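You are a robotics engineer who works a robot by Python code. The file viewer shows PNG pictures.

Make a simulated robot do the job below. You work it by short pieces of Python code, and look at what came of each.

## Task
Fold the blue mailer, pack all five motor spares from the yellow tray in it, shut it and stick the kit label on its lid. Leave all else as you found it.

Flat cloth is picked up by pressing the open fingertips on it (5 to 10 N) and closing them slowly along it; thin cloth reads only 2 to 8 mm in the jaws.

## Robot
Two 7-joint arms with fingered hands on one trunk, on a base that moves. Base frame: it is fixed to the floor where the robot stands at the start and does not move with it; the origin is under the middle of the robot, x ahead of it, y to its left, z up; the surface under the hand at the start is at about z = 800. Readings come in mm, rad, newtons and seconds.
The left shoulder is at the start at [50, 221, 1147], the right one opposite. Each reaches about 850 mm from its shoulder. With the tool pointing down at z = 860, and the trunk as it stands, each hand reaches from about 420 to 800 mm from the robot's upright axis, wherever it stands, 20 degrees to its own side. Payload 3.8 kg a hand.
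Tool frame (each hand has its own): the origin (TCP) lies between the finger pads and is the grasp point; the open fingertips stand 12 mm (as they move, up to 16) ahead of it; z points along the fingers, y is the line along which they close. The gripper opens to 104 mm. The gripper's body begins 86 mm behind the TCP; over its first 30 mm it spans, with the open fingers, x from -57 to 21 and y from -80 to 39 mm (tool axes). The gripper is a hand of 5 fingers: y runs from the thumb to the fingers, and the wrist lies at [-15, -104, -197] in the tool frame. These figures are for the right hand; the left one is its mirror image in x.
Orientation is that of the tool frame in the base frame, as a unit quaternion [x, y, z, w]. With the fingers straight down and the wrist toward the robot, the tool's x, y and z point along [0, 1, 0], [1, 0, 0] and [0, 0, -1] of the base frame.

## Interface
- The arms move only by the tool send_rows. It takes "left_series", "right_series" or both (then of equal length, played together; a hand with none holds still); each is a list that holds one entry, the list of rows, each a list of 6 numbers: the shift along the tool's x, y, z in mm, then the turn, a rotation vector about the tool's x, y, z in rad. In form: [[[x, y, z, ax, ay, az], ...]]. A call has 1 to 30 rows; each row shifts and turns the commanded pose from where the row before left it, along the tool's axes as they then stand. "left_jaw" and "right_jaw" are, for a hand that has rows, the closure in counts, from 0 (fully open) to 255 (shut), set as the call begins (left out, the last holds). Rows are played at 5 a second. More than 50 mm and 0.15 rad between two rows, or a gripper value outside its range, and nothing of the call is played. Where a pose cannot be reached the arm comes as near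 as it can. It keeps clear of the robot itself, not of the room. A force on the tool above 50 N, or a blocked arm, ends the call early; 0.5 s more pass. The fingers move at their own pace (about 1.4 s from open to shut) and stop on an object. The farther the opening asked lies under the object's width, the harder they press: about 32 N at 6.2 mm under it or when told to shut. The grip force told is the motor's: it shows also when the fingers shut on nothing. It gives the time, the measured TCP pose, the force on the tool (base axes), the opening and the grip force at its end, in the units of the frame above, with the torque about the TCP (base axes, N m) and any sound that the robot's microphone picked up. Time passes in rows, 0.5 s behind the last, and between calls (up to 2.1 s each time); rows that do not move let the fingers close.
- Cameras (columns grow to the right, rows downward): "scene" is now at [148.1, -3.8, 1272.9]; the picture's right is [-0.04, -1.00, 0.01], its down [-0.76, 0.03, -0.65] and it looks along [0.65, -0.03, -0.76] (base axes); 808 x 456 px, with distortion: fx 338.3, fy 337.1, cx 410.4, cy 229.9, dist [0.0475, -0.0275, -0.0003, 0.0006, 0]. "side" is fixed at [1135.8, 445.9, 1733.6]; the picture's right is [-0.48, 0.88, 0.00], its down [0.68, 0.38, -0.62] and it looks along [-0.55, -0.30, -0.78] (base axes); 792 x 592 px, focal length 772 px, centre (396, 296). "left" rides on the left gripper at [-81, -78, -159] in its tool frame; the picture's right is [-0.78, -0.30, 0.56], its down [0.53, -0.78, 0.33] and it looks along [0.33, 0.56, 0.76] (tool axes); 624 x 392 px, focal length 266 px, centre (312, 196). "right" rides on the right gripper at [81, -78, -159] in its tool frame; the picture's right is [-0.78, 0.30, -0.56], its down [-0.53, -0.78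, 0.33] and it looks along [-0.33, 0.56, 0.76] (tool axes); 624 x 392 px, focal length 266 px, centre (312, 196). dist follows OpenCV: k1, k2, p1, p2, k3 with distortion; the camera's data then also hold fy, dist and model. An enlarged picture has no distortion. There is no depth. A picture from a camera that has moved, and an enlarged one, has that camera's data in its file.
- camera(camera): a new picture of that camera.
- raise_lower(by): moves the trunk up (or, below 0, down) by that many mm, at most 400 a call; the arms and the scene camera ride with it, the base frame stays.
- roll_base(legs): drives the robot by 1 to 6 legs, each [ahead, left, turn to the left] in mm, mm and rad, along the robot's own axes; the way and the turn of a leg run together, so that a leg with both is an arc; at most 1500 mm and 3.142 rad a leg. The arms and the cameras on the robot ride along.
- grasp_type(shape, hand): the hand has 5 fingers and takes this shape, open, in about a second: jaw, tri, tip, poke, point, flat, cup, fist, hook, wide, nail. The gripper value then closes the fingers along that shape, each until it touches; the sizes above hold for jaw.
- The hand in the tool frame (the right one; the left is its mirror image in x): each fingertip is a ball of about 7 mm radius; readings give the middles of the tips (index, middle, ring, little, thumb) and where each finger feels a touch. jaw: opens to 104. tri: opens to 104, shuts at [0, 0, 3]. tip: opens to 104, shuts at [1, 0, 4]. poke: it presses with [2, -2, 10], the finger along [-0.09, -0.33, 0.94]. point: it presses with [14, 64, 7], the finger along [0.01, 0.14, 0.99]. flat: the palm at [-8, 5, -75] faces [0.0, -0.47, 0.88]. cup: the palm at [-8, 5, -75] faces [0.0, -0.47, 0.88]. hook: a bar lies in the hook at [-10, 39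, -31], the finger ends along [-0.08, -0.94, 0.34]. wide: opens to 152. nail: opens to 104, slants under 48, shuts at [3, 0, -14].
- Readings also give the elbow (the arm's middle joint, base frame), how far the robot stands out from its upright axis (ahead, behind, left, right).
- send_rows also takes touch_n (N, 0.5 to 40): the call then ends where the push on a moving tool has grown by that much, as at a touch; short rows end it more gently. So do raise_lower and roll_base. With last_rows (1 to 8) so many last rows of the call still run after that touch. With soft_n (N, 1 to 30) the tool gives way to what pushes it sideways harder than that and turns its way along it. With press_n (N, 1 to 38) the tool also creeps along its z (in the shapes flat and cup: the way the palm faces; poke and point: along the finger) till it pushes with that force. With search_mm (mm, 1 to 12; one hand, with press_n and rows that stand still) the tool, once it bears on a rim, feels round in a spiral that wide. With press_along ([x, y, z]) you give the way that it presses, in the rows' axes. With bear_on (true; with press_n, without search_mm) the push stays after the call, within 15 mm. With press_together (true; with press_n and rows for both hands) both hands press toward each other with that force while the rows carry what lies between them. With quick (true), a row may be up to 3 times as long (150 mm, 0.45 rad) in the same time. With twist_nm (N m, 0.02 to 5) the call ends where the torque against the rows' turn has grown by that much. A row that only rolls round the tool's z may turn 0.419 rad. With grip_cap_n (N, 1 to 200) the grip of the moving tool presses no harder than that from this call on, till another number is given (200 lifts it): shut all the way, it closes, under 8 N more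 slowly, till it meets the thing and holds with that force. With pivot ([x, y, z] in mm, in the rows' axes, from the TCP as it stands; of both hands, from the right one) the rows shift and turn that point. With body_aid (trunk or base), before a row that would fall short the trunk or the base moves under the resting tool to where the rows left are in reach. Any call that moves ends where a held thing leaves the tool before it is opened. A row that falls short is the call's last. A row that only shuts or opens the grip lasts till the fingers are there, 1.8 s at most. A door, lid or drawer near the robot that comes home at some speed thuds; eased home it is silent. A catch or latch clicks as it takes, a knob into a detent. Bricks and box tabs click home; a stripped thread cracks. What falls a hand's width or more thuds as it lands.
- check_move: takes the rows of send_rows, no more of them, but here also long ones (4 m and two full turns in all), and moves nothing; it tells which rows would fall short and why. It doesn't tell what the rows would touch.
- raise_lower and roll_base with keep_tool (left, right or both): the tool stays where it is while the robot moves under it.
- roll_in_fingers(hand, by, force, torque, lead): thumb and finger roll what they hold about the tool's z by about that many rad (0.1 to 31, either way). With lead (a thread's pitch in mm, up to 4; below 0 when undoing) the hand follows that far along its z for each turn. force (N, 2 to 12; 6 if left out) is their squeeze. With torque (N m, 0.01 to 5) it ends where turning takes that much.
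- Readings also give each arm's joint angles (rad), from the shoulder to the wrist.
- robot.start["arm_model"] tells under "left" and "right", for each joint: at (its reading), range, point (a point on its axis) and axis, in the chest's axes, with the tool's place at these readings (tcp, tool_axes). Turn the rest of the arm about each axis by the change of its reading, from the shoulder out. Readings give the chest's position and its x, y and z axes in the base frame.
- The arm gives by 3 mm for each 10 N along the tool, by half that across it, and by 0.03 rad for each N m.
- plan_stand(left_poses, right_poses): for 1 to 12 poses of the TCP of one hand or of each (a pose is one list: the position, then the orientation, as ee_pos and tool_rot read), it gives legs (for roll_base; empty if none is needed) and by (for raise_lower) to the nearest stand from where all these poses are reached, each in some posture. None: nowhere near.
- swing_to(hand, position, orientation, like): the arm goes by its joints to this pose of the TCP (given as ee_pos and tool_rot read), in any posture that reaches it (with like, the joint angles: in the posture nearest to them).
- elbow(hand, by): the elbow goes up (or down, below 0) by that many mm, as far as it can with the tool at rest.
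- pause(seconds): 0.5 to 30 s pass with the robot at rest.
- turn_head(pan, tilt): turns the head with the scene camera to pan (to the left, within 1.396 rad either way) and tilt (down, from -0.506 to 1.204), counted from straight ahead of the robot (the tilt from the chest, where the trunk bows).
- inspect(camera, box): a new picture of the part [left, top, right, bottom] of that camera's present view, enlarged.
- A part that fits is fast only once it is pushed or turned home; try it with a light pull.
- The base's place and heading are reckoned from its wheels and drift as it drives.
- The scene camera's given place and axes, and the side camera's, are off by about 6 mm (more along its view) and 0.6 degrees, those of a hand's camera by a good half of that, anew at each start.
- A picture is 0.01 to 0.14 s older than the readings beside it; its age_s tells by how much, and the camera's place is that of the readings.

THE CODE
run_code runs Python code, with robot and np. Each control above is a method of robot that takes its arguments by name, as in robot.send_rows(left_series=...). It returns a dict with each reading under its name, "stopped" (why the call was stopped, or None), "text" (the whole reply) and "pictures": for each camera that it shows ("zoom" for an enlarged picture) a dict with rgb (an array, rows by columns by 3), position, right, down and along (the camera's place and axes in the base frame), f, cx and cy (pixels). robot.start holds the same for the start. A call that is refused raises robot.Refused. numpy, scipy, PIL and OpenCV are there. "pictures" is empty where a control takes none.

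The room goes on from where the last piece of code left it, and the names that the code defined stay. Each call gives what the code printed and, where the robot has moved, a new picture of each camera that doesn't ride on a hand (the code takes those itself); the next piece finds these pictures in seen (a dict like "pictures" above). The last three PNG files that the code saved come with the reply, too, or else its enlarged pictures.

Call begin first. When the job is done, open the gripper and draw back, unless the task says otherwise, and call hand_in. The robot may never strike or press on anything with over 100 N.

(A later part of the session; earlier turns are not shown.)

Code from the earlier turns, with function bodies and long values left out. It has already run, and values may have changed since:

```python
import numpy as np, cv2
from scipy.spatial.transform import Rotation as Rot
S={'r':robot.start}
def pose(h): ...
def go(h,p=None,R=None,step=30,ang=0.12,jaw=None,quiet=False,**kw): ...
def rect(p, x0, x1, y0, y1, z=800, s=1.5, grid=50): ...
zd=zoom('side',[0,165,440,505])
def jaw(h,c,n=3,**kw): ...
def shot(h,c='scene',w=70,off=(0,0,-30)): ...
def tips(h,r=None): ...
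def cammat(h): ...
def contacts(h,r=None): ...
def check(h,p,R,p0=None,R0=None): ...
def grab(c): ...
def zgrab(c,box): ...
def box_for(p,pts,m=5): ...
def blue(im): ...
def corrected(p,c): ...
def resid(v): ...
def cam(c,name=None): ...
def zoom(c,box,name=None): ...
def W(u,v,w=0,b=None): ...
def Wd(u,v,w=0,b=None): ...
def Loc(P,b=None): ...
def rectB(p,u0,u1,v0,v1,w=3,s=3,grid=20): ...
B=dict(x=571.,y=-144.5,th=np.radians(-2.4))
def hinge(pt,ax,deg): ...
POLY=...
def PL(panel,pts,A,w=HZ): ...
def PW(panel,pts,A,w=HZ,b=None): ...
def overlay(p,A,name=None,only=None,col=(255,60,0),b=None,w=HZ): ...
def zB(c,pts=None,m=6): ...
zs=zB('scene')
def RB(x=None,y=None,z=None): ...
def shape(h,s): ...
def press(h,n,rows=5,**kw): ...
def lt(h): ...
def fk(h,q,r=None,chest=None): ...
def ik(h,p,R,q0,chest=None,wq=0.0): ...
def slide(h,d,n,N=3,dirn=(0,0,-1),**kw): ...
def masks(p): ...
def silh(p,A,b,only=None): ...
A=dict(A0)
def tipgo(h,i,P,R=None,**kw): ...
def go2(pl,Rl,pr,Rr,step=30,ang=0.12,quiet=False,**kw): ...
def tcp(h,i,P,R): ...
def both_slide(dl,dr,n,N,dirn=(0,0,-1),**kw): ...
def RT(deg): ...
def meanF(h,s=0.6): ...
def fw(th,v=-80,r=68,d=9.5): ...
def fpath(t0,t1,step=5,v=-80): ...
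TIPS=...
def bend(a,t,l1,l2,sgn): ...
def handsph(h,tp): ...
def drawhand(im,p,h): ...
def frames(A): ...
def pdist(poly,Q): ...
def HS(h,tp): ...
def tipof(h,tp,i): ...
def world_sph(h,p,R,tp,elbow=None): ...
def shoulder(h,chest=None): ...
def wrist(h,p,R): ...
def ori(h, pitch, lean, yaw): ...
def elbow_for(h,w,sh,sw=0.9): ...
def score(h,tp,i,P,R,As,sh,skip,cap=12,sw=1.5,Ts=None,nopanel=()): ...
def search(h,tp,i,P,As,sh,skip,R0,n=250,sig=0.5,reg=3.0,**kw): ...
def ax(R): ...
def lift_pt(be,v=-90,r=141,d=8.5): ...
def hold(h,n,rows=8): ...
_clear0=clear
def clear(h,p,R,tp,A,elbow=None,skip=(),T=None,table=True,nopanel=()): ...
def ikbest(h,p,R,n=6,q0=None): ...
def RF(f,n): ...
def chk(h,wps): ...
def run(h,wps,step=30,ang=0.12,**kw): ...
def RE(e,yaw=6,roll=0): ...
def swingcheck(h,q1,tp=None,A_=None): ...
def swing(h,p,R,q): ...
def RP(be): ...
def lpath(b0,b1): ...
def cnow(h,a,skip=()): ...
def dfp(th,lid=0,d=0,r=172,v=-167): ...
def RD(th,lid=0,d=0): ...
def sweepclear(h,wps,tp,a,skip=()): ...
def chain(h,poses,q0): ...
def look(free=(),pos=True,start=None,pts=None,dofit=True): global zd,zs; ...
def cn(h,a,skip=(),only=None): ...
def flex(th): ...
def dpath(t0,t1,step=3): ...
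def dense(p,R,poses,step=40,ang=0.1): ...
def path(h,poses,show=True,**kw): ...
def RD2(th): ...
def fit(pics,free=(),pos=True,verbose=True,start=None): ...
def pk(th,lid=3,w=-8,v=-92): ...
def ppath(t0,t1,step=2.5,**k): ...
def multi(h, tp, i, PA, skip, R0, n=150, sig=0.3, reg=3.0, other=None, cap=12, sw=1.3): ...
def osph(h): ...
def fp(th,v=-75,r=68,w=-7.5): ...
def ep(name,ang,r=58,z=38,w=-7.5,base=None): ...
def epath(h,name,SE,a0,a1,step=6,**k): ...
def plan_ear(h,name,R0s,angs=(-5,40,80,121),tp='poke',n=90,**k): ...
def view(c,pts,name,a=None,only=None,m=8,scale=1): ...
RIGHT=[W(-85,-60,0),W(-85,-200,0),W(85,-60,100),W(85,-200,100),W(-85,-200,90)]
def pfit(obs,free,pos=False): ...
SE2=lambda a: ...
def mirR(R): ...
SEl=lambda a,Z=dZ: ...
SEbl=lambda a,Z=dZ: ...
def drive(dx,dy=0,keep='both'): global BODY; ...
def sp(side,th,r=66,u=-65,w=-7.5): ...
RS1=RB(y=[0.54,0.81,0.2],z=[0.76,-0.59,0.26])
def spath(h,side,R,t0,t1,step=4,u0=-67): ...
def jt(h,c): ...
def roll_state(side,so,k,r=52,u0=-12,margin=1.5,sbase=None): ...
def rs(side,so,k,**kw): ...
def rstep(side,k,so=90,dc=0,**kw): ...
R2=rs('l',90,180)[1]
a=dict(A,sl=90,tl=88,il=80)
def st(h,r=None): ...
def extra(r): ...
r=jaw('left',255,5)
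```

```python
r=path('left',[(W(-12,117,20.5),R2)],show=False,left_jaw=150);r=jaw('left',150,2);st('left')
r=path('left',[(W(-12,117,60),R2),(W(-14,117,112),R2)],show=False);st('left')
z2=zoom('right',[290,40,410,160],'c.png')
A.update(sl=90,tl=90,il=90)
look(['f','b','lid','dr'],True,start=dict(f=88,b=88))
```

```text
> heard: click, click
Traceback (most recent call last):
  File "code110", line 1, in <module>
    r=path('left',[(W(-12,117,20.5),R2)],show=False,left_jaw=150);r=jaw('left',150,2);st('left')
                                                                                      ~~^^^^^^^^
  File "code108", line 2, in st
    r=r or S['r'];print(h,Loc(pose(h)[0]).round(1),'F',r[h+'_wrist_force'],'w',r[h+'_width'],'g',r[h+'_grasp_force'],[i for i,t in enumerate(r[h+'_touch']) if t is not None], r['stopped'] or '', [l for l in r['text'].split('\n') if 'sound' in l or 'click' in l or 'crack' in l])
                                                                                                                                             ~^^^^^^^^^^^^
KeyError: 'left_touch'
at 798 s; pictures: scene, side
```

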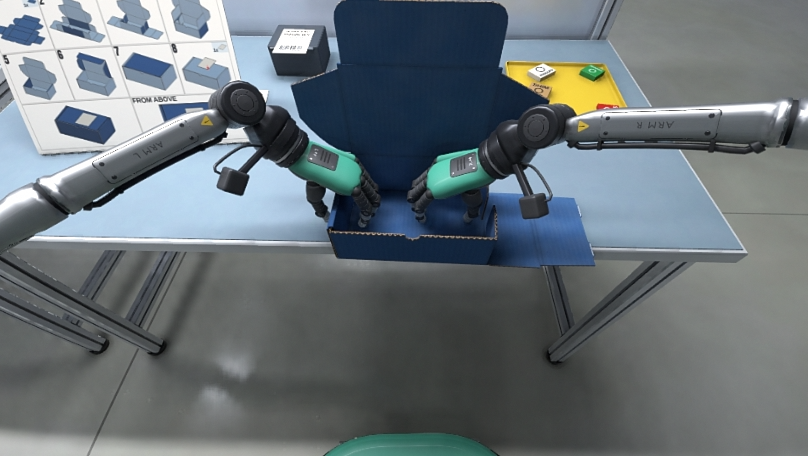

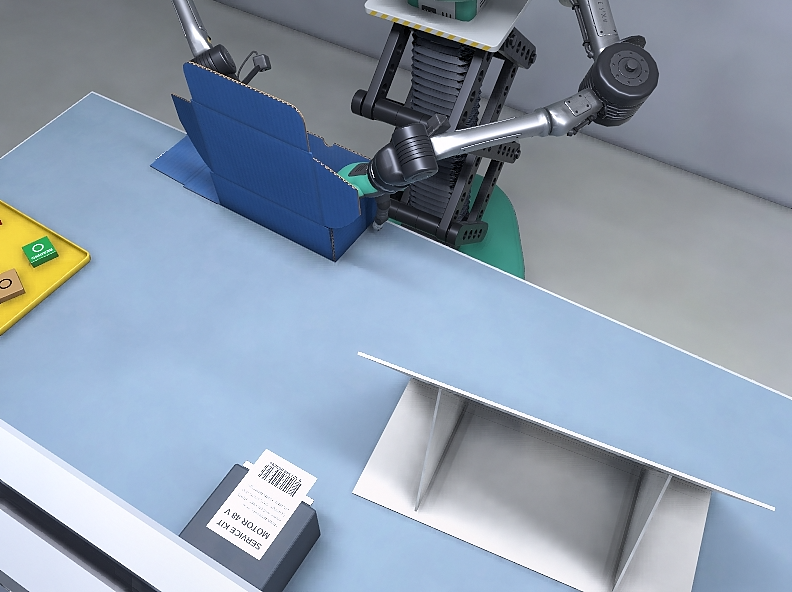

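```python
def st(h,r=None):
    r=r or S['r'];print(h,Loc(pose(h)[0]).round(1),'F',r[h+'_wrist_force'],'w',r[h+'_width'],'g',r[h+'_grasp_force'],[i for i,t in enumerate(r.get(h+'_touch') or []) if t is not None], r['stopped'] or '', [l for l in r['text'].split('\n') if 'heard' in l])
r=path('left',[(W(-12,117,60),R2),(W(-14,117,112),R2)],show=False);st('left')
z2=zoom('right',[290,40,410,160],'c.png')
A.update(sl=90,tl=90,il=90)
look(['f','b','lid','dr'],True,start=dict(f=88,b=88))
```

```text
left [-15.1 118.7 110.3] F [-0.3, -0.5, 0.6] w 41.7 g 0.1 []  []
B=(389.0,-149.6,-4.17 deg) {'f': 88.6, 'b': 78.4, 'efl': 90.0, 'efr': 85.2, 'ebl': 90.0, 'ebr': 92.1, 'sl': 90.0, 'tl': 90.0, 'il': 90.0, 'lid': 11.8, 'dr': 21.0} cost 2231
at 799 s; pictures: scene, side, c.png, a.png, b.png
```

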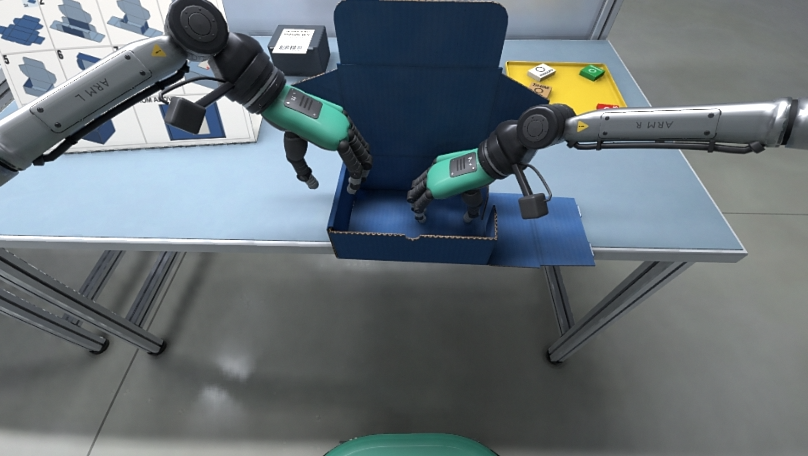

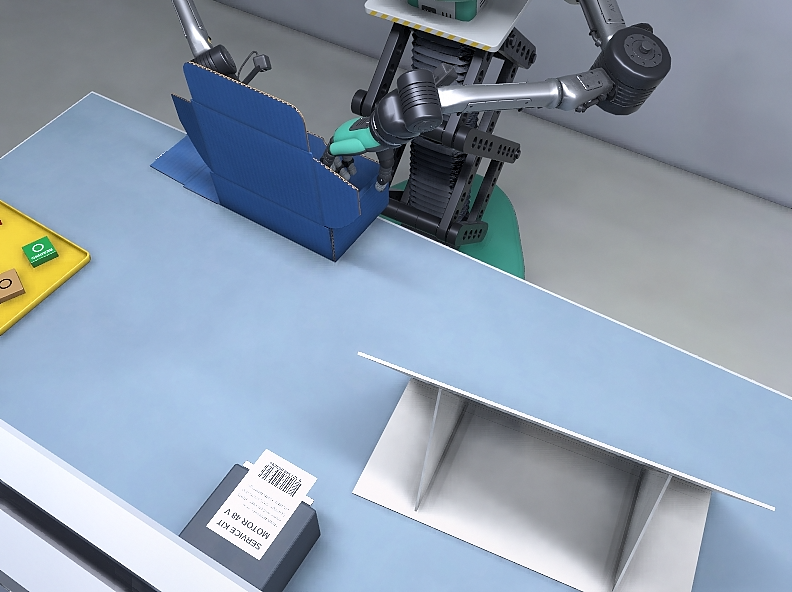

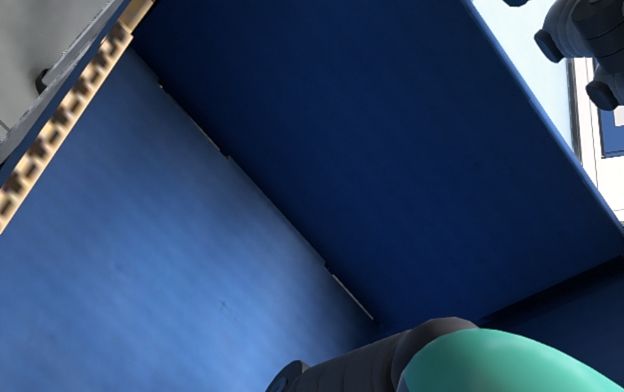

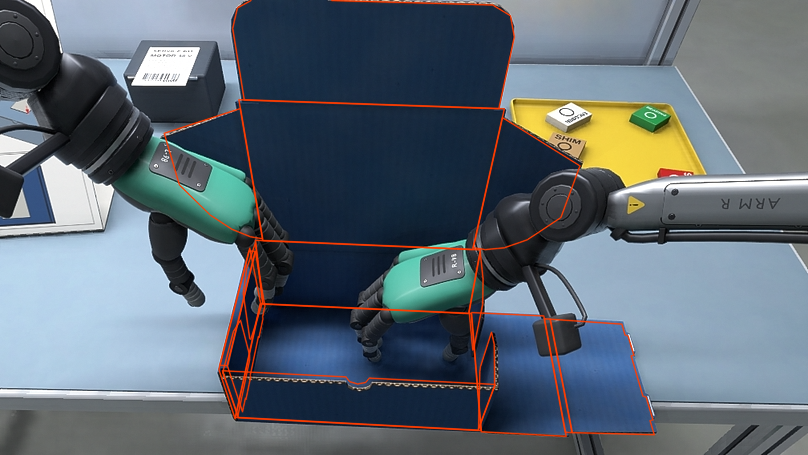

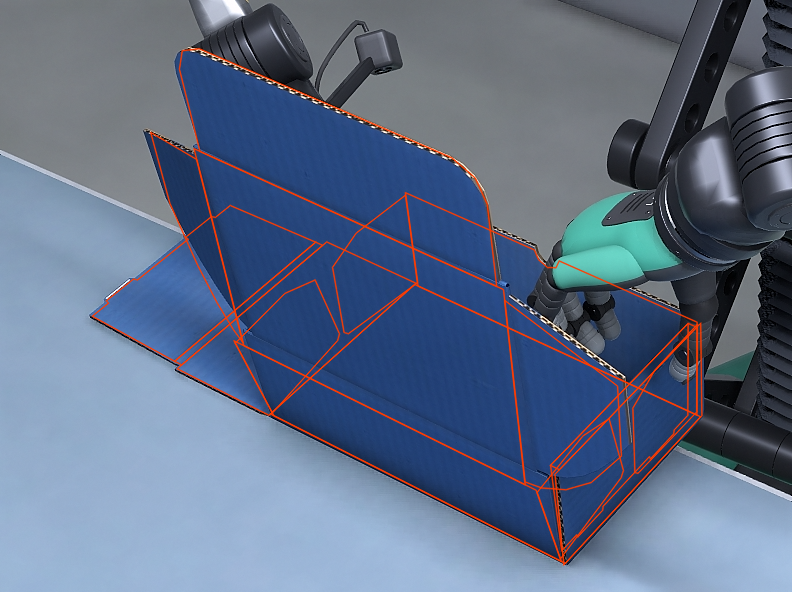

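```python
for k in ('b','lid','dr','tuck','efr','ebr','sr','tr','ir'): print(k,np.array(POLY[k]).round(1).tolist())
A.update(f=87,b=87.5,lid=0.5,dr=18);B.update(x=388.3,y=-149.4,th=np.radians(-4))
fit([zs,zd],['lid','dr'],True)
overlay(zs,A,'a.png');overlay(zd,A,'b.png');print(RIGHT)
```

```text
b [[76.5, -117.5], [157.5, -117.5], [157.5, 117.5], [76.5, 117.5]]
lid [[157.5, -109.5], [307.5, -109.5], [307.5, 109.5], [157.5, 109.5]]
dr [[160.0, -109.5], [162.0, -122.0], [171.0, -140.0], [188.0, -159.0], [222.0, -181.5], [275.0, -181.5], [300.0, -109.5]]
tuck [[307.5, -105.0], [362.0, -105.0], [376.0, -99.0], [382.5, -85.0], [382.5, 85.0], [376.0, 99.0], [362.0, 105.0], [307.5, 105.0]]
efr [[-79.5, -117.5], [-79.5, -186.0], [-83.0, -189.5], [-139.5, -189.5], [-152.5, -165.0], [-155.0, -117.5]]
ebr [[79.5, -117.5], [79.5, -186.0], [83.0, -189.5], [139.5, -189.5], [152.5, -165.0], [155.0, -117.5]]
sr [[-78.0, -120.5], [-78.0, -202.0], [78.0, -202.0], [78.0, -120.5]]
tr [[-73.5, -202.0], [-73.5, -208.5], [73.5, -208.5], [73.5, -202.0]]
ir [[-73.5, -208.5], [-71.0, -287.5], [-55.0, -287.5], [-54.0, -290.5], [-27.0, -290.5], [-26.0, -287.5], [26.0, -287.5], [27.0, -290.5], [54.0, -290.5], [55.0, -287.5], [71.0, -287.5], [73.5, -208.5]]
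B=(388.9,-149.4,-4.17 deg) {'f': 87.0, 'b': 87.5, 'efl': 90.0, 'efr': 85.2, 'ebl': 90.0, 'ebr': 92.1, 'sl': 90.0, 'tl': 90.0, 'il': 90.0, 'lid': -1.5, 'dr': 15.6} cost 2261
[array([ 310.56807721, -201.46003445,  800.        ]), array([ 297.89613805, -340.88536199,  800.        ]), array([ 479.87026065, -216.84738915,  900.        ]), array([ 467.19832149, -356.27271668,  900.        ]), array([ 297.89613805, -340.88536199,  890.        ])]
at 799 s; pictures: a.png, b.png
```

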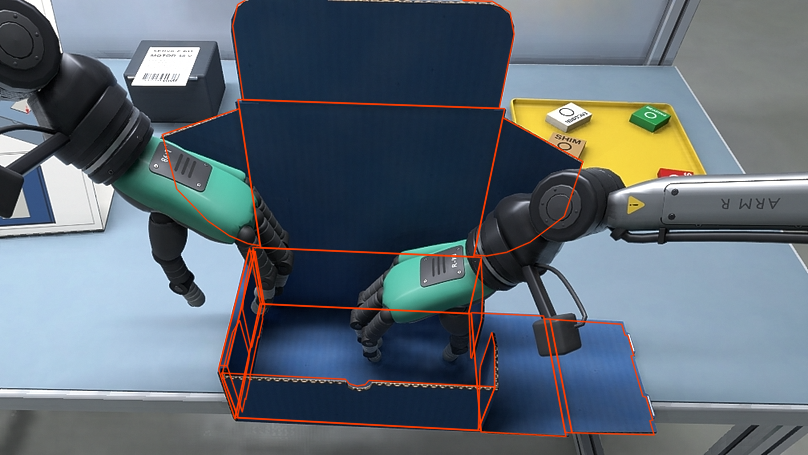

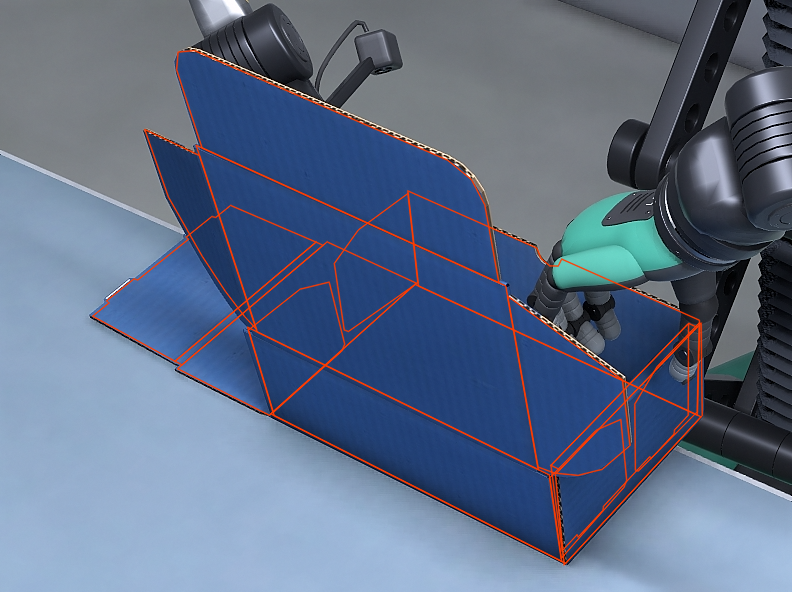

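```python
print(ax(RD) if 'RD' in globals() and not callable(RD) else 'RD callable')
def cl(h,p,R,tp,a,only,skip=()):
    el=elbow_for(h,wrist(h,p,R),shoulder(h),1.3)
    return _clear0(h,p,R,tp,a,el,skip,table=False,nopanel=[k for k in POLY if k not in only])
tp=jt('left',110)
for pitch in (0,-15):
 for lean in (7,0,-8,-15):
  for u in (10,25):
    R=ori('left',pitch,lean,0);L=Loc(W(0,0,0)+R.apply(tp));i=L[:,2].argmin()
    p=W(u,22,10+0)-R.apply(tp[0]);p[2]+=10-(Loc(p+R.apply(tp))[:,2].min())
    res=[]
    for pn in('lid','dl'):
        la=next((l for l in range(-45,5)[::-1] if all(cl('left',p,R,tp,dict(A,lid=ll),[pn])[0]>0 for ll in (l,l-3,l-6,l-10,l-15))),None)
        res.append((pn,la,cl('left',p,R,tp,dict(A,lid=la or 0),[pn])[2]))
    print(pitch,lean,u,Loc(p+R.apply(tp))[:,2].round(),res,cl('left',p,R,tp,A,['b']),cl('left',p,R,tp,A,['il','tl']))
```

```text
RD callable
0 7 10 [10. 12. 17. 35. 12.] [('lid', 4, 'f3'), ('dl', 4, 'wrist')] (13.1, 'b', 't3') (-4.9, 'il', 'th')
0 7 25 [10. 12. 17. 35. 12.] [('lid', 4, 'f3'), ('dl', 4, 'wrist')] (-1.9, 'b', 't3') (-4.9, 'il', 'th')
0 0 10 [11. 10. 14. 30. 12.] [('lid', 4, 'palm'), ('dl', 3, 'wrist')] (8.5, 'b', 'f3') (-4.9, 'il', 'th')
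0 0 25 [11. 10. 14. 30. 12.] [('lid', None, 'palm'), ('dl', -4, 'wrist')] (-6.5, 'b', 'f3') (-4.9, 'il', 'th')
0 -8 10 [13. 10. 12. 25. 13.] [('lid', None, 'wrist'), ('dl', -10, 'wrist')] (-1.2, 'b', 'f3') (-4.9, 'il', 'th')
0 -8 25 [13. 10. 12. 25. 13.] [('lid', None, 'wrist'), ('dl', -19, 'palm')] (-10.4, 'b', 'f3') (-4.9, 'il', 'th')
0 -15 10 [15. 10. 10. 22. 15.] [('lid', None, 'wrist'), ('dl', -22, 'wrist')] (-10.9, 'b', 'f3') (-4.9, 'il', 'th')
0 -15 25 [15. 10. 10. 22. 15.] [('lid', None, 'wrist'), ('dl', -36, 'palm')] (-8.6, 'b', 't3') (-4.9, 'il', 'th')
-15 7 10 [10. 12. 17. 34. 31.] [('lid', 4, 'f3'), ('dl', 4, 'wrist')] (13.0, 'b', 't3') (5.1, 'il', 'th')
-15 7 25 [10. 12. 17. 34. 31.] [('lid', 4, 'f3'), ('dl', 4, 'wrist')] (-2.0, 'b', 't3') (5.1, 'il', 'th')
-15 0 10 [11. 10. 14. 29. 31.] [('lid', 3, 'wrist'), ('dl', 4, 'wrist')] (8.4, 'b', 'f3') (5.1, 'il', 'th')
-15 0 25 [11. 10. 14. 29. 31.] [('lid', None, 'f3'), ('dl', -2, 'wrist')] (-6.6, 'b', 'f3') (5.1, 'il', 'th')
-15 -8 10 [13. 10. 11. 25. 32.] [('lid', None, 'wrist'), ('dl', -9, 'wrist')] (-1.3, 'b', 'f3') (5.1, 'il', 'th')
-15 -8 25 [13. 10. 11. 25. 32.] [('lid', None, 'wrist'), ('dl', -14, 'wrist')] (-10.1, 'b', 'f3') (5.1, 'il', 'th')
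-15 -15 10 [16. 11. 10. 21. 34.] [('lid', None, 'wrist'), ('dl', -20, 'wrist')] (-9.3, 'b', 'f3') (5.1, 'il', 'th')
-15 -15 25 [16. 11. 10. 21. 34.] [('lid', None, 'wrist'), ('dl', -25, 'wrist')] (-8.5, 'b', 'f2') (5.1, 'il', 'th')
at 799 s; pictures: none, as the robot has not moved
```

```python
p,R=pose('right');L=Loc(p)
wps=[(W(L[0],L[1],40),R),(W(L[0]-10,L[1],115),R),(W(-40,-200,150),R)]
print(sweepclear('right',wps[1:],S['r']['right_fingertips'],A,skip=()) )
chk('right',wps)
r=path('right',wps,show=False);st('right')
RH=ori('left',-15,0,0);tp=jt('left',110)
def holdpose(h,R,tp,u,v,w=10):
    p=W(u,v,w)-R.apply(tp[1]);p[2]+=w-(Loc(p+R.apply(tp))[:,2].min());return p
ph=holdpose('left',RH,tp,10,8)
wps=[(ph+[0,0,105],RH),(ph+[0,0,4],RH)]
print(sweepclear('left',wps,tp,A));chk('left',wps)
print(S['r']['robot x, y, heading'])
```

```text
(1.8, 'ebr', 'th', [7.0, -53.0, 36.0])
every row is in reach
right [ -42.3 -202.6  135.3] F [-0.1, -0.8, 0.3] w 64.7 g 0.1 []  []
(3.5, 'base', 't1', [-1.0, 42.0, 27.0])
every row is in reach
[-109.9, -137.4, -0.0]
at 801 s; pictures: scene, side
```

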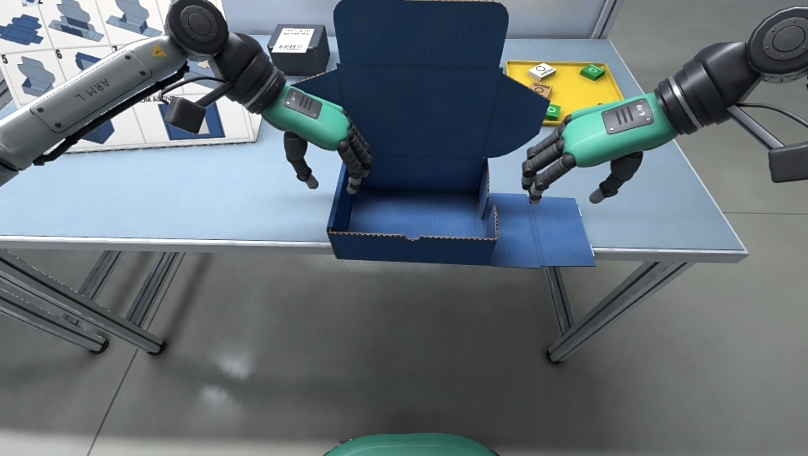

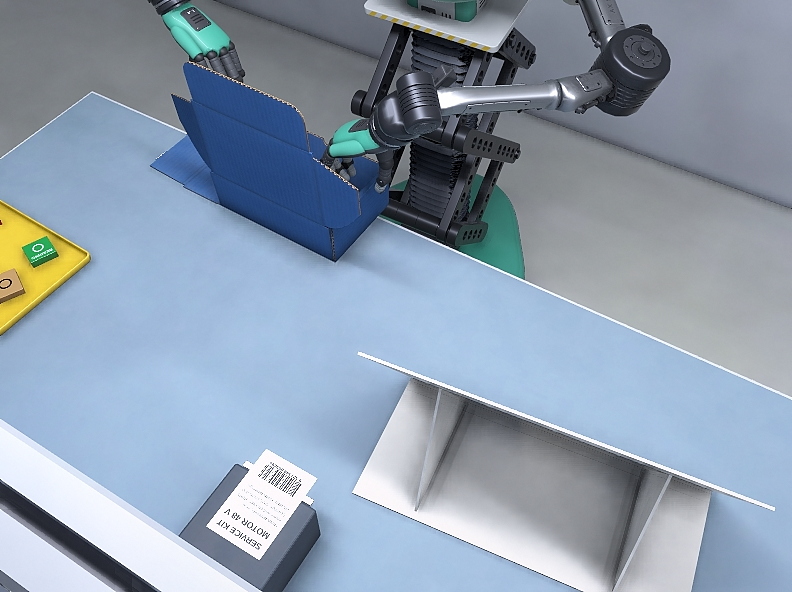

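```python
RS1r=mirR(RS1);print(ax(RS1),ax(RS1r)); print(TIPS['point'] if 'point' in TIPS else TIPS.keys())
```

```text
x[0.33, 0.01, -0.94] y[0.55, 0.81, 0.21] z[0.77, -0.59, 0.26] x[-0.33, 0.01, 0.94] y[0.55, -0.81, 0.21] z[0.77, 0.59, 0.26]
[[14, 61, 1], [-10, -8, -52], [-25, -10, -57], [-38, -10, -62], [18, 33, -26]]
at 801 s; pictures: none, as the robot has not moved
```

```python
drive(-40,0,'both')
wps=[(ph+[0,0,105],RH),(ph+[0,0,4],RH)]
RH2=ori('left',-15,-12,0);ph2=holdpose('left',RH2,tp,-2,8)
if chk('left',wps+[(ph2+[0,0,3],RH2)]):
    r=path('left',wps[:1],show=False,left_jaw=110);st('left')
    r=path('left',[(holdpose('left',RH,tp,-2,8)+[0,0,4],RH)],show=False);st('left')
    r=hold('left',10,6)
    look(['lid','dr'],True)
```

```text
[-149.1, -140.2, 0.002] None
every row is in reach
left [ -2.1  42.6 128.3] F [-0.9, 1.0, -0.1] w 56.9 g 0.2 []  []
left [-10.1  42.3  30.2] F [0.3, 0.4, 0.0] w 56.9 g 0.0 []  []
t=807.4 stop=None
 left p=[379.8, -107.7, 823.4] q=[0.992, -0.036, 0.004, -0.123] F=[-1.5, 1.6, 12.0] w=58.3 g=0.1
left tips [[-18.8, 9.0, 11.2], [-0.8, 6.3, 10.5], [15.2, 4.7, 14.5], [30.0, -0.2, 25.2], [-12.1, 78.8, 29.6]] touch [[-22.1, 7.8, 2.8], [-4.9, 9.4, 3.7], None, None, None]
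B=(388.9,-149.4,-4.00 deg) {'f': 87.0, 'b': 87.5, 'efl': 90.0, 'efr': 85.2, 'ebl': 90.0, 'ebr': 92.1, 'sl': 90.0, 'tl': 90.0, 'il': 90.0, 'lid': -1.5, 'dr': 15.6} cost 1535
at 807 s; pictures: scene, side, a.png, b.png
```

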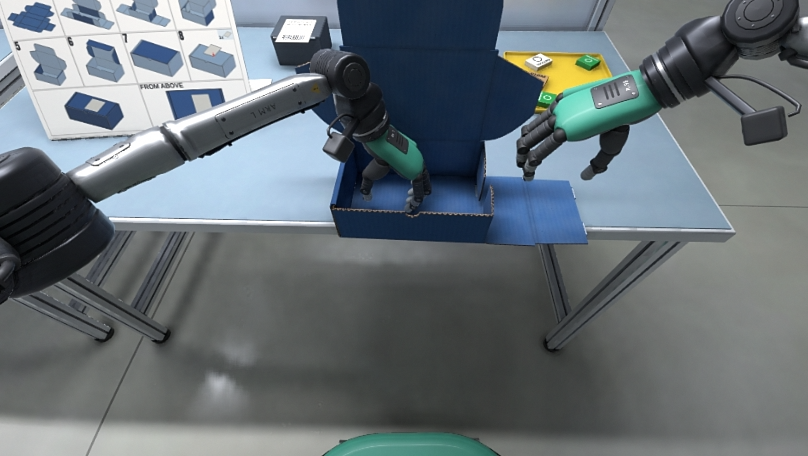

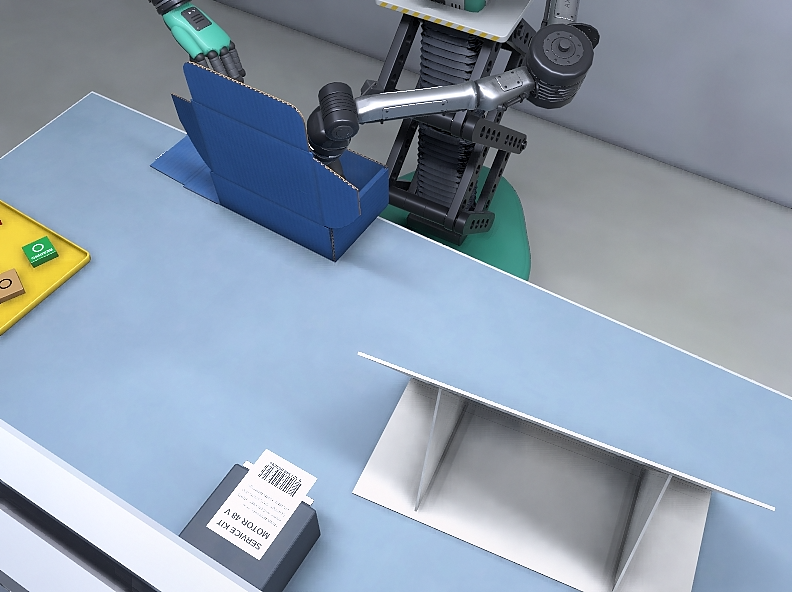

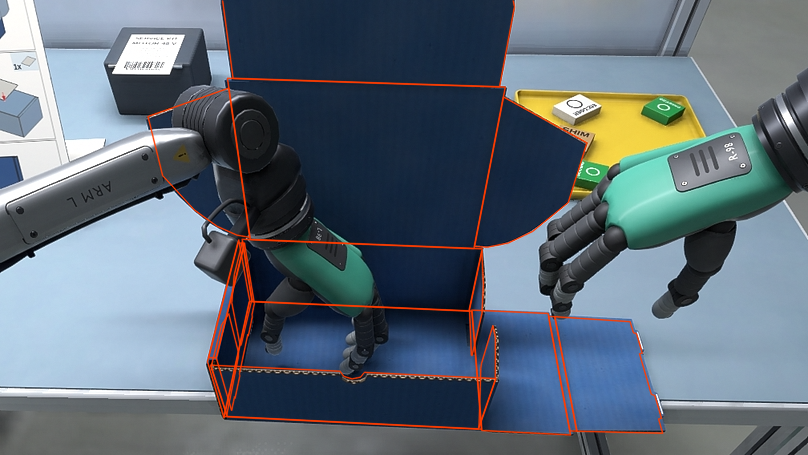

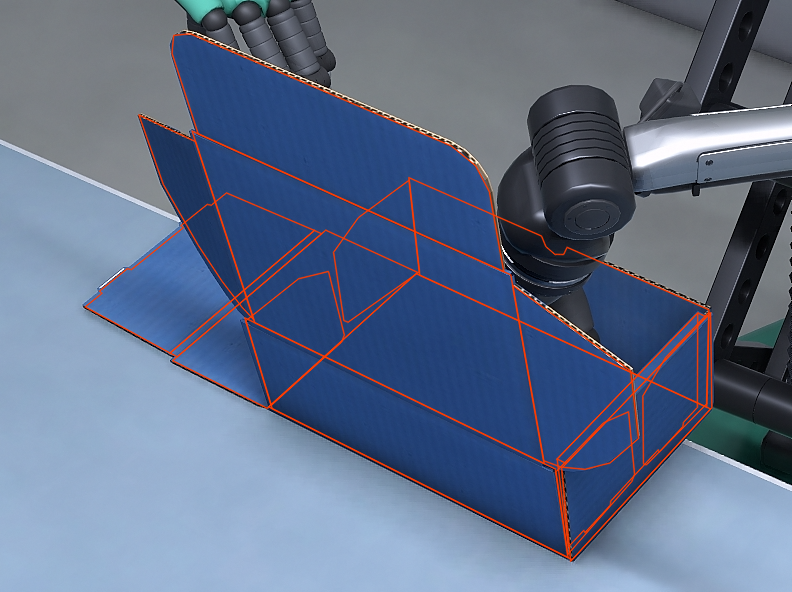

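```python
def lean_about(h,i,Rn,N=12):
    p,R=pose(h);tp=np.array(S['r'][h+'_fingertips']);P=p+R.apply(tp[i])
    ps=[]
    for s in np.linspace(0,1,7)[1:]:
        Rs=Rot.from_rotvec((Rn*R.inv()).as_rotvec()*s)*R;ps.append((P-Rs.apply(tp[i]),Rs))
    return path(h,ps,press_n=N,press_along=R.inv().apply([0,0,-1]).tolist(),bear_on=True)
r=lean_about('left',1,RH2)
r=hold('left',22,6)
look(['lid','tuck','dl'],False)
```

```text
t=809.1 stop=None
 left p=[385.5, -109.8, 825.6] q=[0.986, -0.05, -0.093, -0.13] F=[0.3, -1.9, 13.2] w=58.5 g=0.0
left tips [[-14.3, 4.9, 13.8], [2.0, 5.8, 11.5], [18.4, 3.7, 10.9], [35.2, -2.2, 18.8], [-4.6, 77.0, 32.0]] touch [None, [4.1, 9.1, 2.3], [21.2, 5.4, 3.1], None, None]
t=810.8 stop=None
 left p=[385.2, -109.6, 825.2] q=[0.987, -0.05, -0.089, -0.126] F=[-0.8, 2.1, 22.2] w=58.5 g=0.0
left tips [[-14.6, 5.0, 13.7], [1.8, 5.9, 11.4], [18.2, 3.7, 11.0], [34.9, -2.1, 19.0], [-5.0, 77.3, 31.3]] touch [None, [4.3, 9.6, 3.9], [20.5, 5.5, 2.5], None, None]
B=(388.9,-149.4,-4.00 deg) {'f': 87.0, 'b': 87.5, 'efl': 90.0, 'efr': 85.2, 'ebl': 90.0, 'ebr': 92.1, 'sl': 90.0, 'tl': 90.0, 'il': 90.0, 'lid': -1.5, 'dl': -3.0, 'dr': 15.6, 'tuck': -1.0} cost 1994
at 811 s; pictures: scene, side, a.png, b.png
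```

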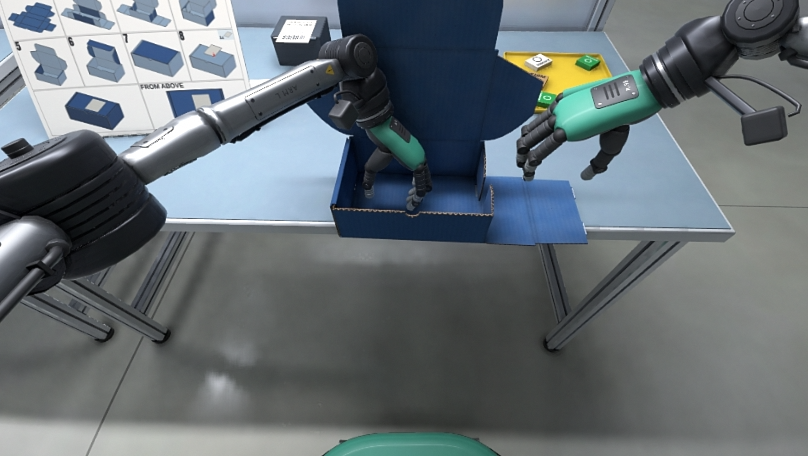

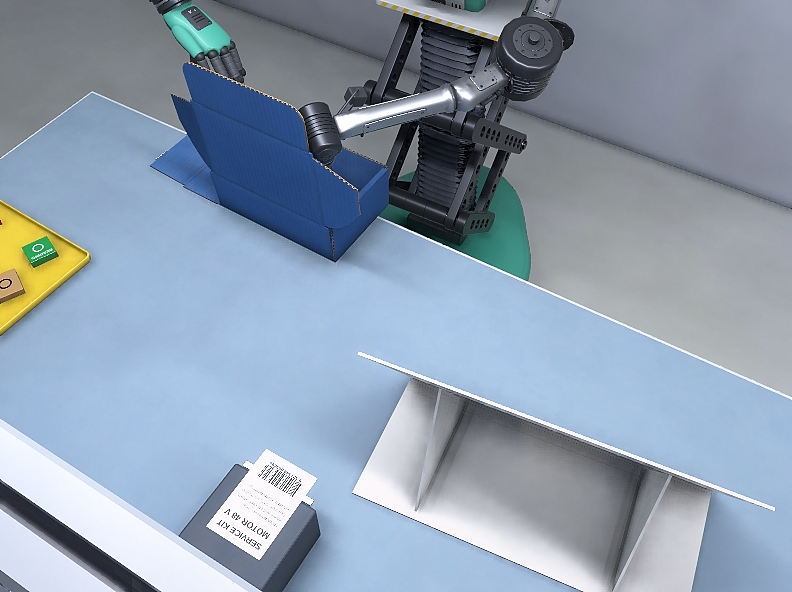

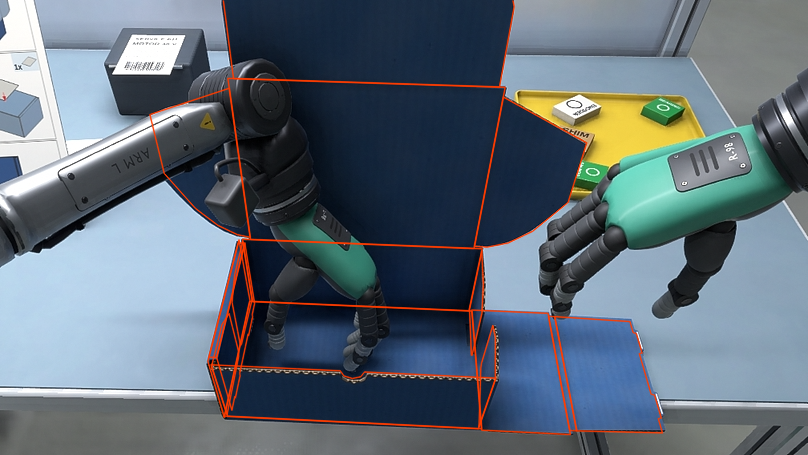

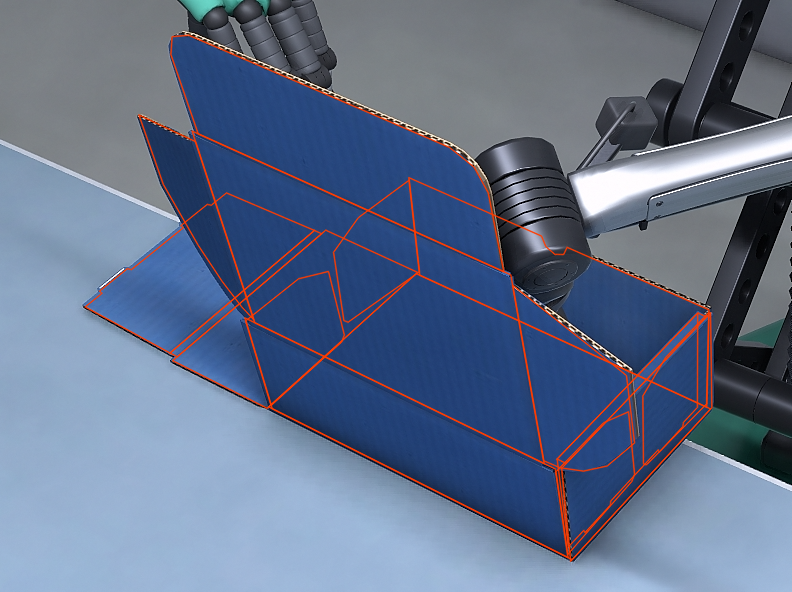

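```python
A.update(dl=0,tuck=0)
r=lean_about('left',2,ori('left',-15,-19,0))
r=hold('left',20,5)
print(cn('left',A,only=['b']),cn('left',A,only=['lid']))
look(['lid','tuck'],False)
```

```text
t=812.5 stop=None
 left p=[389.9, -109.7, 830.3] q=[0.975, -0.053, -0.162, -0.141] F=[1.0, 0.1, 12.3] w=61.4 g=0.1
left tips [[-11.3, 5.5, 19.1], [3.2, 1.7, 11.0], [21.3, 4.2, 12.1], [38.5, -1.2, 16.9], [0.3, 77.3, 37.2]] touch [None, [5.6, 2.9, 2.7], [21.5, 5.4, 2.7], None, None]
t=814.0 stop=None
 left p=[389.1, -112.5, 828.3] q=[0.977, -0.056, -0.157, -0.136] F=[0.8, -0.9, 20.5] w=59.3 g=0.1
left tips [[-11.9, 2.6, 17.3], [4.5, 2.5, 12.7], [20.5, 1.9, 11.6], [37.8, -4.4, 15.7], [-0.1, 74.5, 34.8]] touch [None, None, [20.2, 4.7, 2.9], None, None]
(5.6, 'b', 'f3') (-38.0, 'lid', 'wrist')
B=(388.9,-149.4,-4.00 deg) {'f': 87.0, 'b': 87.5, 'efl': 90.0, 'efr': 85.2, 'ebl': 90.0, 'ebr': 92.1, 'sl': 90.0, 'tl': 90.0, 'il': 90.0, 'lid': -14.5, 'dr': 15.6, 'tuck': 4.5} cost 3368
at 814 s; pictures: scene, side, a.png, b.png
```

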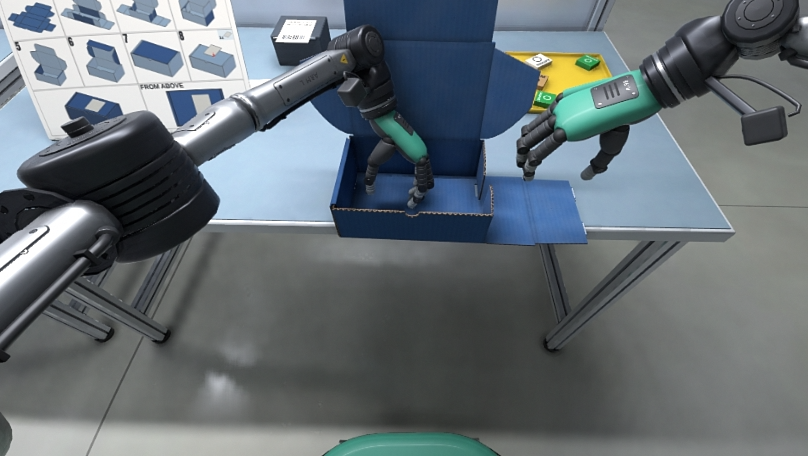

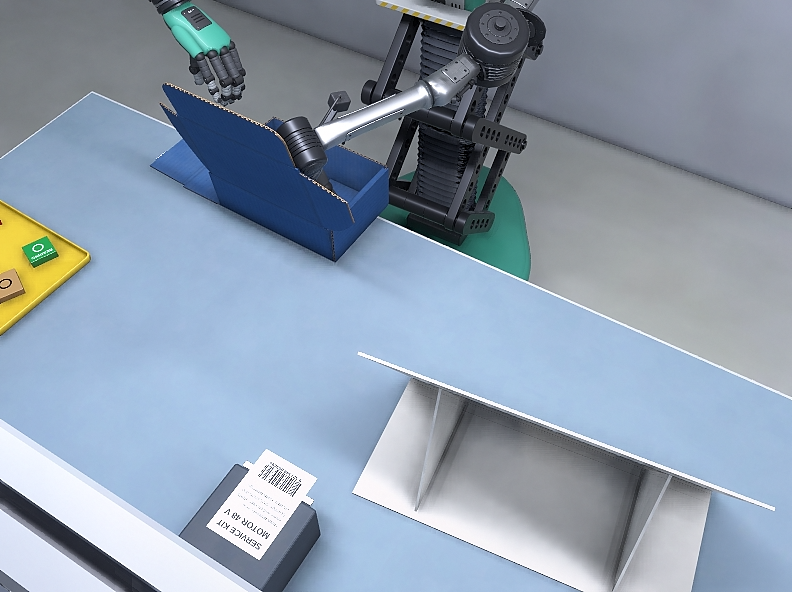

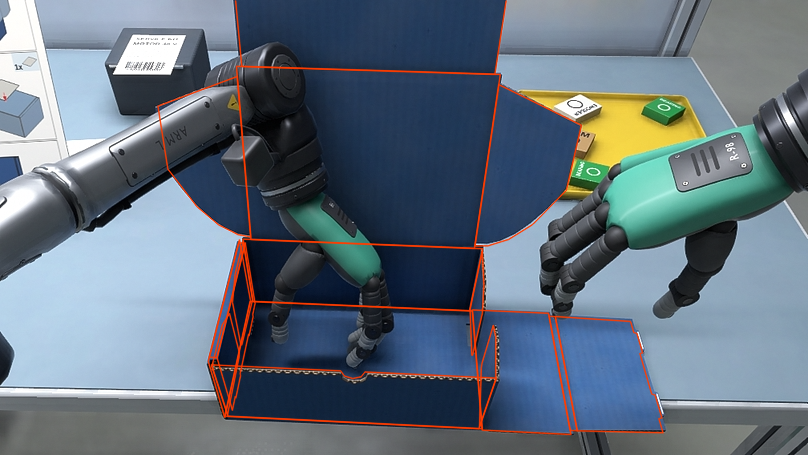

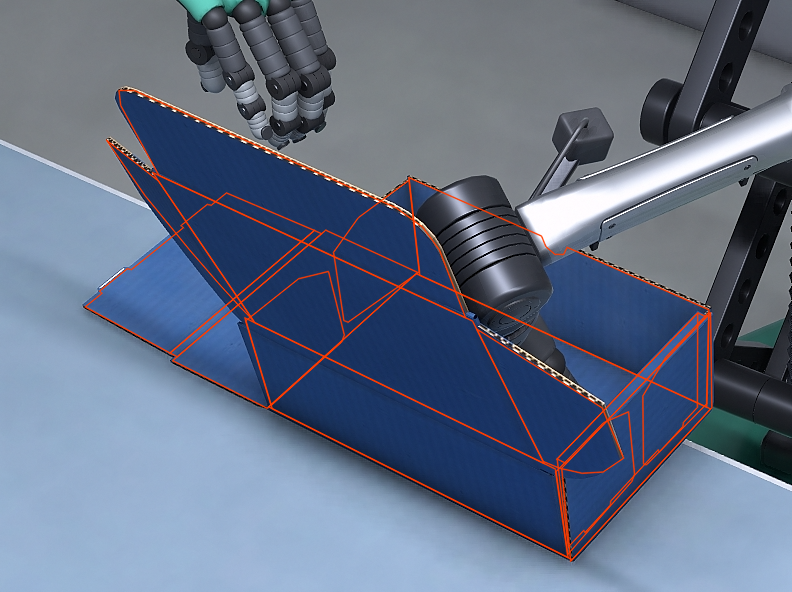

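```python
A.update(b=85,lid=-10.5,tuck=0);fit([zs,zd],['lid'],False)
def pclear(a,k1,k2):
    P=np.array(POLY[k1],float);P=np.vstack([P,P[:1]]);D=np.vstack([np.linspace(P[i],P[i+1],20) for i in range(len(P)-1)])
    L=PL(k1,D,a);T=frames(a)[k2];Q=(L-T[:3,3])@T[:3,:3];return round(float(pdist(POLY[k2],Q).min()),1)
print([(t,pclear(dict(A,sr=t),'dr','ir'),pclear(dict(A,sr=t),'ir','dr')) for t in range(60,95,5)])
r=path('right',[(W(-110,-260,140),pose('right')[1])],show=False);shape('right','point');st('right')
print(S['r']['right_fingertips'],S['r']['right_joint angles'])
ps=spath('right','r',RS1r,-4,93)
P0=sp('r',-8,u=-67)
pre=tcp('right',0,P0+Wd(-45,0,0),RS1r);pre2=pre+[0,0,90]
print(pre,ikbest('right',pre2,RS1r))
chk('right',[(pre2,RS1r),(pre,RS1r),ps[0],ps[8],ps[16],ps[-1]])
```

```text
B=(388.9,-149.4,-4.00 deg) {'f': 87.0, 'b': 85.0, 'efl': 90.0, 'efr': 85.2, 'ebl': 90.0, 'ebr': 92.1, 'sl': 90.0, 'tl': 90.0, 'il': 90.0, 'lid': -10.1, 'dr': 15.6} cost 3183
[(60, 24.1, 24.1), (65, 12.7, 12.7), (70, 6.0, 6.0), (75, 4.6, 4.6), (80, 4.6, 4.6), (85, 5.6, 5.7), (90, 6.8, 6.8)]
right [-107.  -257.4  141.7] F [0.7, 0.3, -0.2] w 96.0 g 0.0 []  []
[[14.0, 62.2, -1.0], [-10.6, -6.7, -54.5], [-24.7, -9.7, -58.4], [-37.8, -9.6, -60.7], [19.3, 33.4, -27.2]] [2.075, 1.499, -1.967, 2.051, -1.047, 1.091, 2.004]
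[ 239.28768428 -273.02601757  757.6844217 ] [([-0.03, 0.74, -0.98, 1.89, 1.32, 1.33, 0.53], np.float64(0.62), [-120.0, -537.0, 914.0]), ([-0.24, 0.59, -0.71, 1.89, 1.13, 1.14, 0.6], np.float64(0.62), [-170.0, -506.0, 902.0]), ([-0.38, 0.43, -0.52, 1.89, -2.21, -0.99, -2.44], np.float64(0.56), [-208.0, -467.0, 897.0]), ([-0.21, 0.62, -0.76, 1.89, 1.17, 1.17, 0.58], np.float64(0.62), [-162.0, -512.0, 904.0]), ([-0.38, 0.43, -0.52, 1.89, -2.21, -0.98, -2.44], np.float64(0.56), [-208.0, -467.0, 897.0])]
right hand would fall short: row 9, 10, 11 (row 9: the arm would meet the robot's body; short by 45.0 mm and 0.035 rad; another posture of the arm reaches the last pose; with body_aid the robot looks for a place from which the rows are in reach)
at 817 s; pictures: scene, side
```

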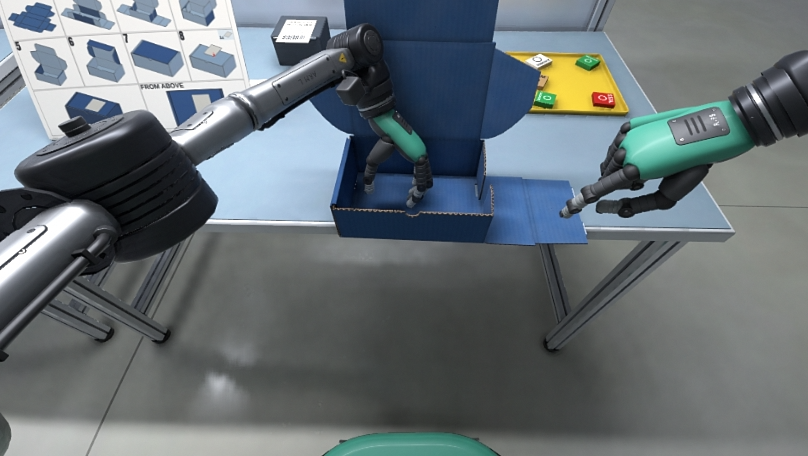

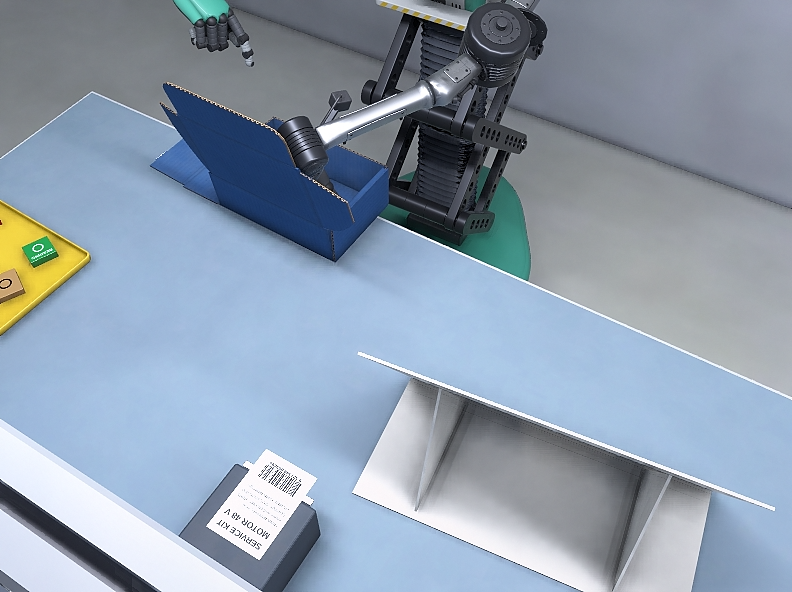

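```python
pre=tcp('right',0,P0+Wd(-26,0,0),RS1r);pre2=pre+[0,0,70]
tpr=S['r']['right_fingertips']
print(sweepclear('right',[(pre2,RS1r),(pre,RS1r),ps[0]],tpr,A,skip=()))
chk('right',[(pre2,RS1r),(pre,RS1r),ps[0],ps[8],ps[16],ps[-1]])
chk('right',[(pre2,RS1r)])
sol=ikbest('right',pre2,RS1r);print(sol)
for x in swingcheck('right',np.array(sol[0][0])): print(x)
```

```text
(4.6, 'sr', 't0', [-96.0, -135.0, -38.0])
every row is in reach
every row is in reach
[([0.11, 0.73, -1.1, 1.78, 1.39, 1.38, 0.57], np.float64(0.63), [-90.0, -534.0, 910.0]), ([-0.38, 0.25, -0.39, 1.78, 0.71, 0.88, 0.88], np.float64(0.65), [-213.0, -422.0, 884.0]), ([-0.07, 0.64, -0.87, 1.78, 1.24, 1.24, 0.6], np.float64(0.73), [-129.0, -515.0, 899.0]), ([-0.28, 0.43, -0.57, 1.78, -2.17, -1.02, -2.42], np.float64(0.59), [-183.0, -468.0, 887.0]), ([0.21, 0.76, -1.22, 1.78, -1.68, -1.45, -2.59], np.float64(0.42), [-70.0, -541.0, 917.0])]
([265.0, -398.0, 942.0], (96.3, 'f', 't0'))
([227.0, -348.0, 927.0], (102.6, 'f', 't0'))
([192.0, -299.0, 926.0], (96.3, 'f', 'f3'))
([165.0, -255.0, 938.0], (101.8, 'f', 'f3'))
([151.0, -220.0, 959.0], (110.7, 'f', 'palm'))
([153.0, -196.0, 981.0], (87.5, 'ir', 'wrist'))
([171.0, -185.0, 995.0], (66.6, 'ir', 'wrist'))
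([202.0, -189.0, 993.0], (60.0, 'f', 'palm'))
([235.0, -207.0, 965.0], (37.8, 'f', 'f3'))
([259.0, -236.0, 909.0], (23.4, 'f', 'f3'))
([258.0, -274.0, 828.0], (41.9, 'sr', 'f2'))
at 817 s; pictures: scene, side
```

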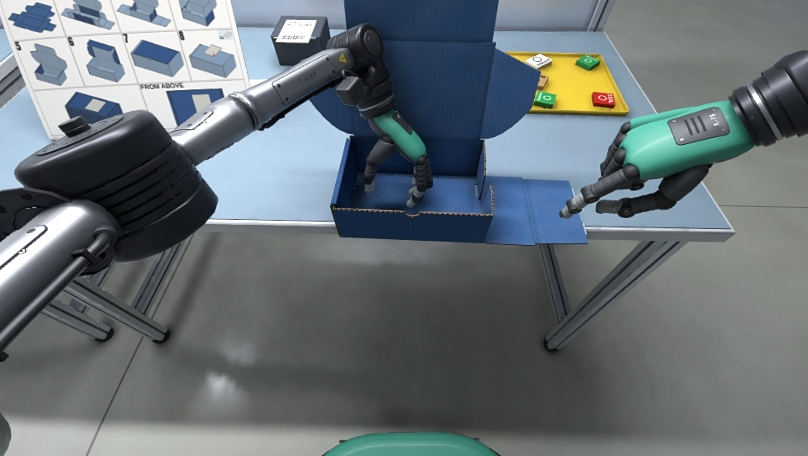

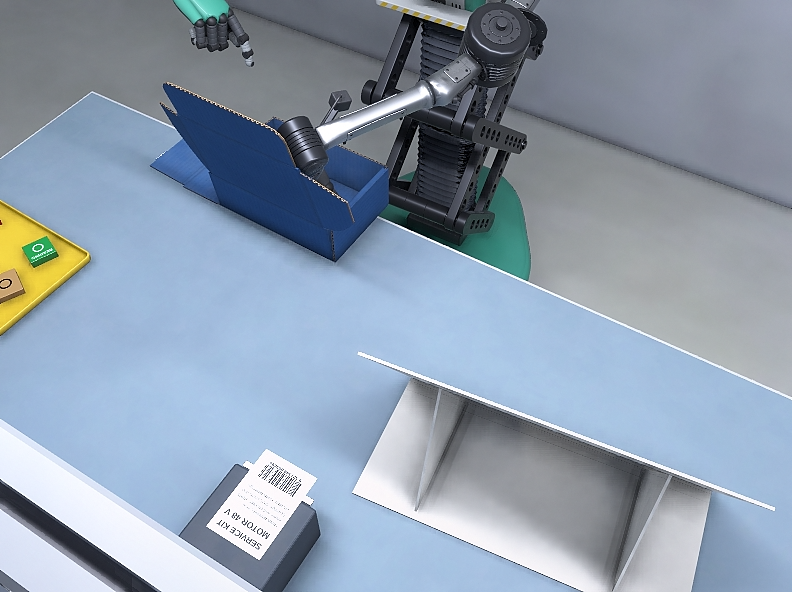

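```python
pre=tcp('right',0,P0+Wd(-30,0,0),RS1r);pre2=pre+[-10,0,75]
if chk('right',[(pre2,RS1r),(pre,RS1r),ps[0],ps[8],ps[16],ps[-1]]):
    r=path('right',[(pre2,RS1r)],show=False);st('right');print(r['right_joint angles'],r['right_elbow'])
    if chk('right',[(pre,RS1r),ps[0],ps[8],ps[16],ps[-1]]):
        r=go('right',pre,RS1r,step=20,quiet=True);st('right')
        r=go('right',tcp('right',0,P0,RS1r),RS1r,step=12,quiet=True,touch_n=4);st('right');lt('right')
z1=view('scene',[W(-100,-100,0),W(-100,-300,0),W(100,-300,0),W(100,-100,170)],'a.png')
st('left')
```

```text
right hand would fall short: row 8, 9 (row 8: the arm would meet the robot's body; short by 7.0 mm and 0.105 rad; another posture of the arm reaches the last pose; with body_aid the robot looks for a place from which the rows are in reach)
left [-2.5 39.1 29.6] F [-1.6, 3.3, 21.1] w 59.3 g 0.0 [2]  []
at 817 s; pictures: scene, side, a.png
```

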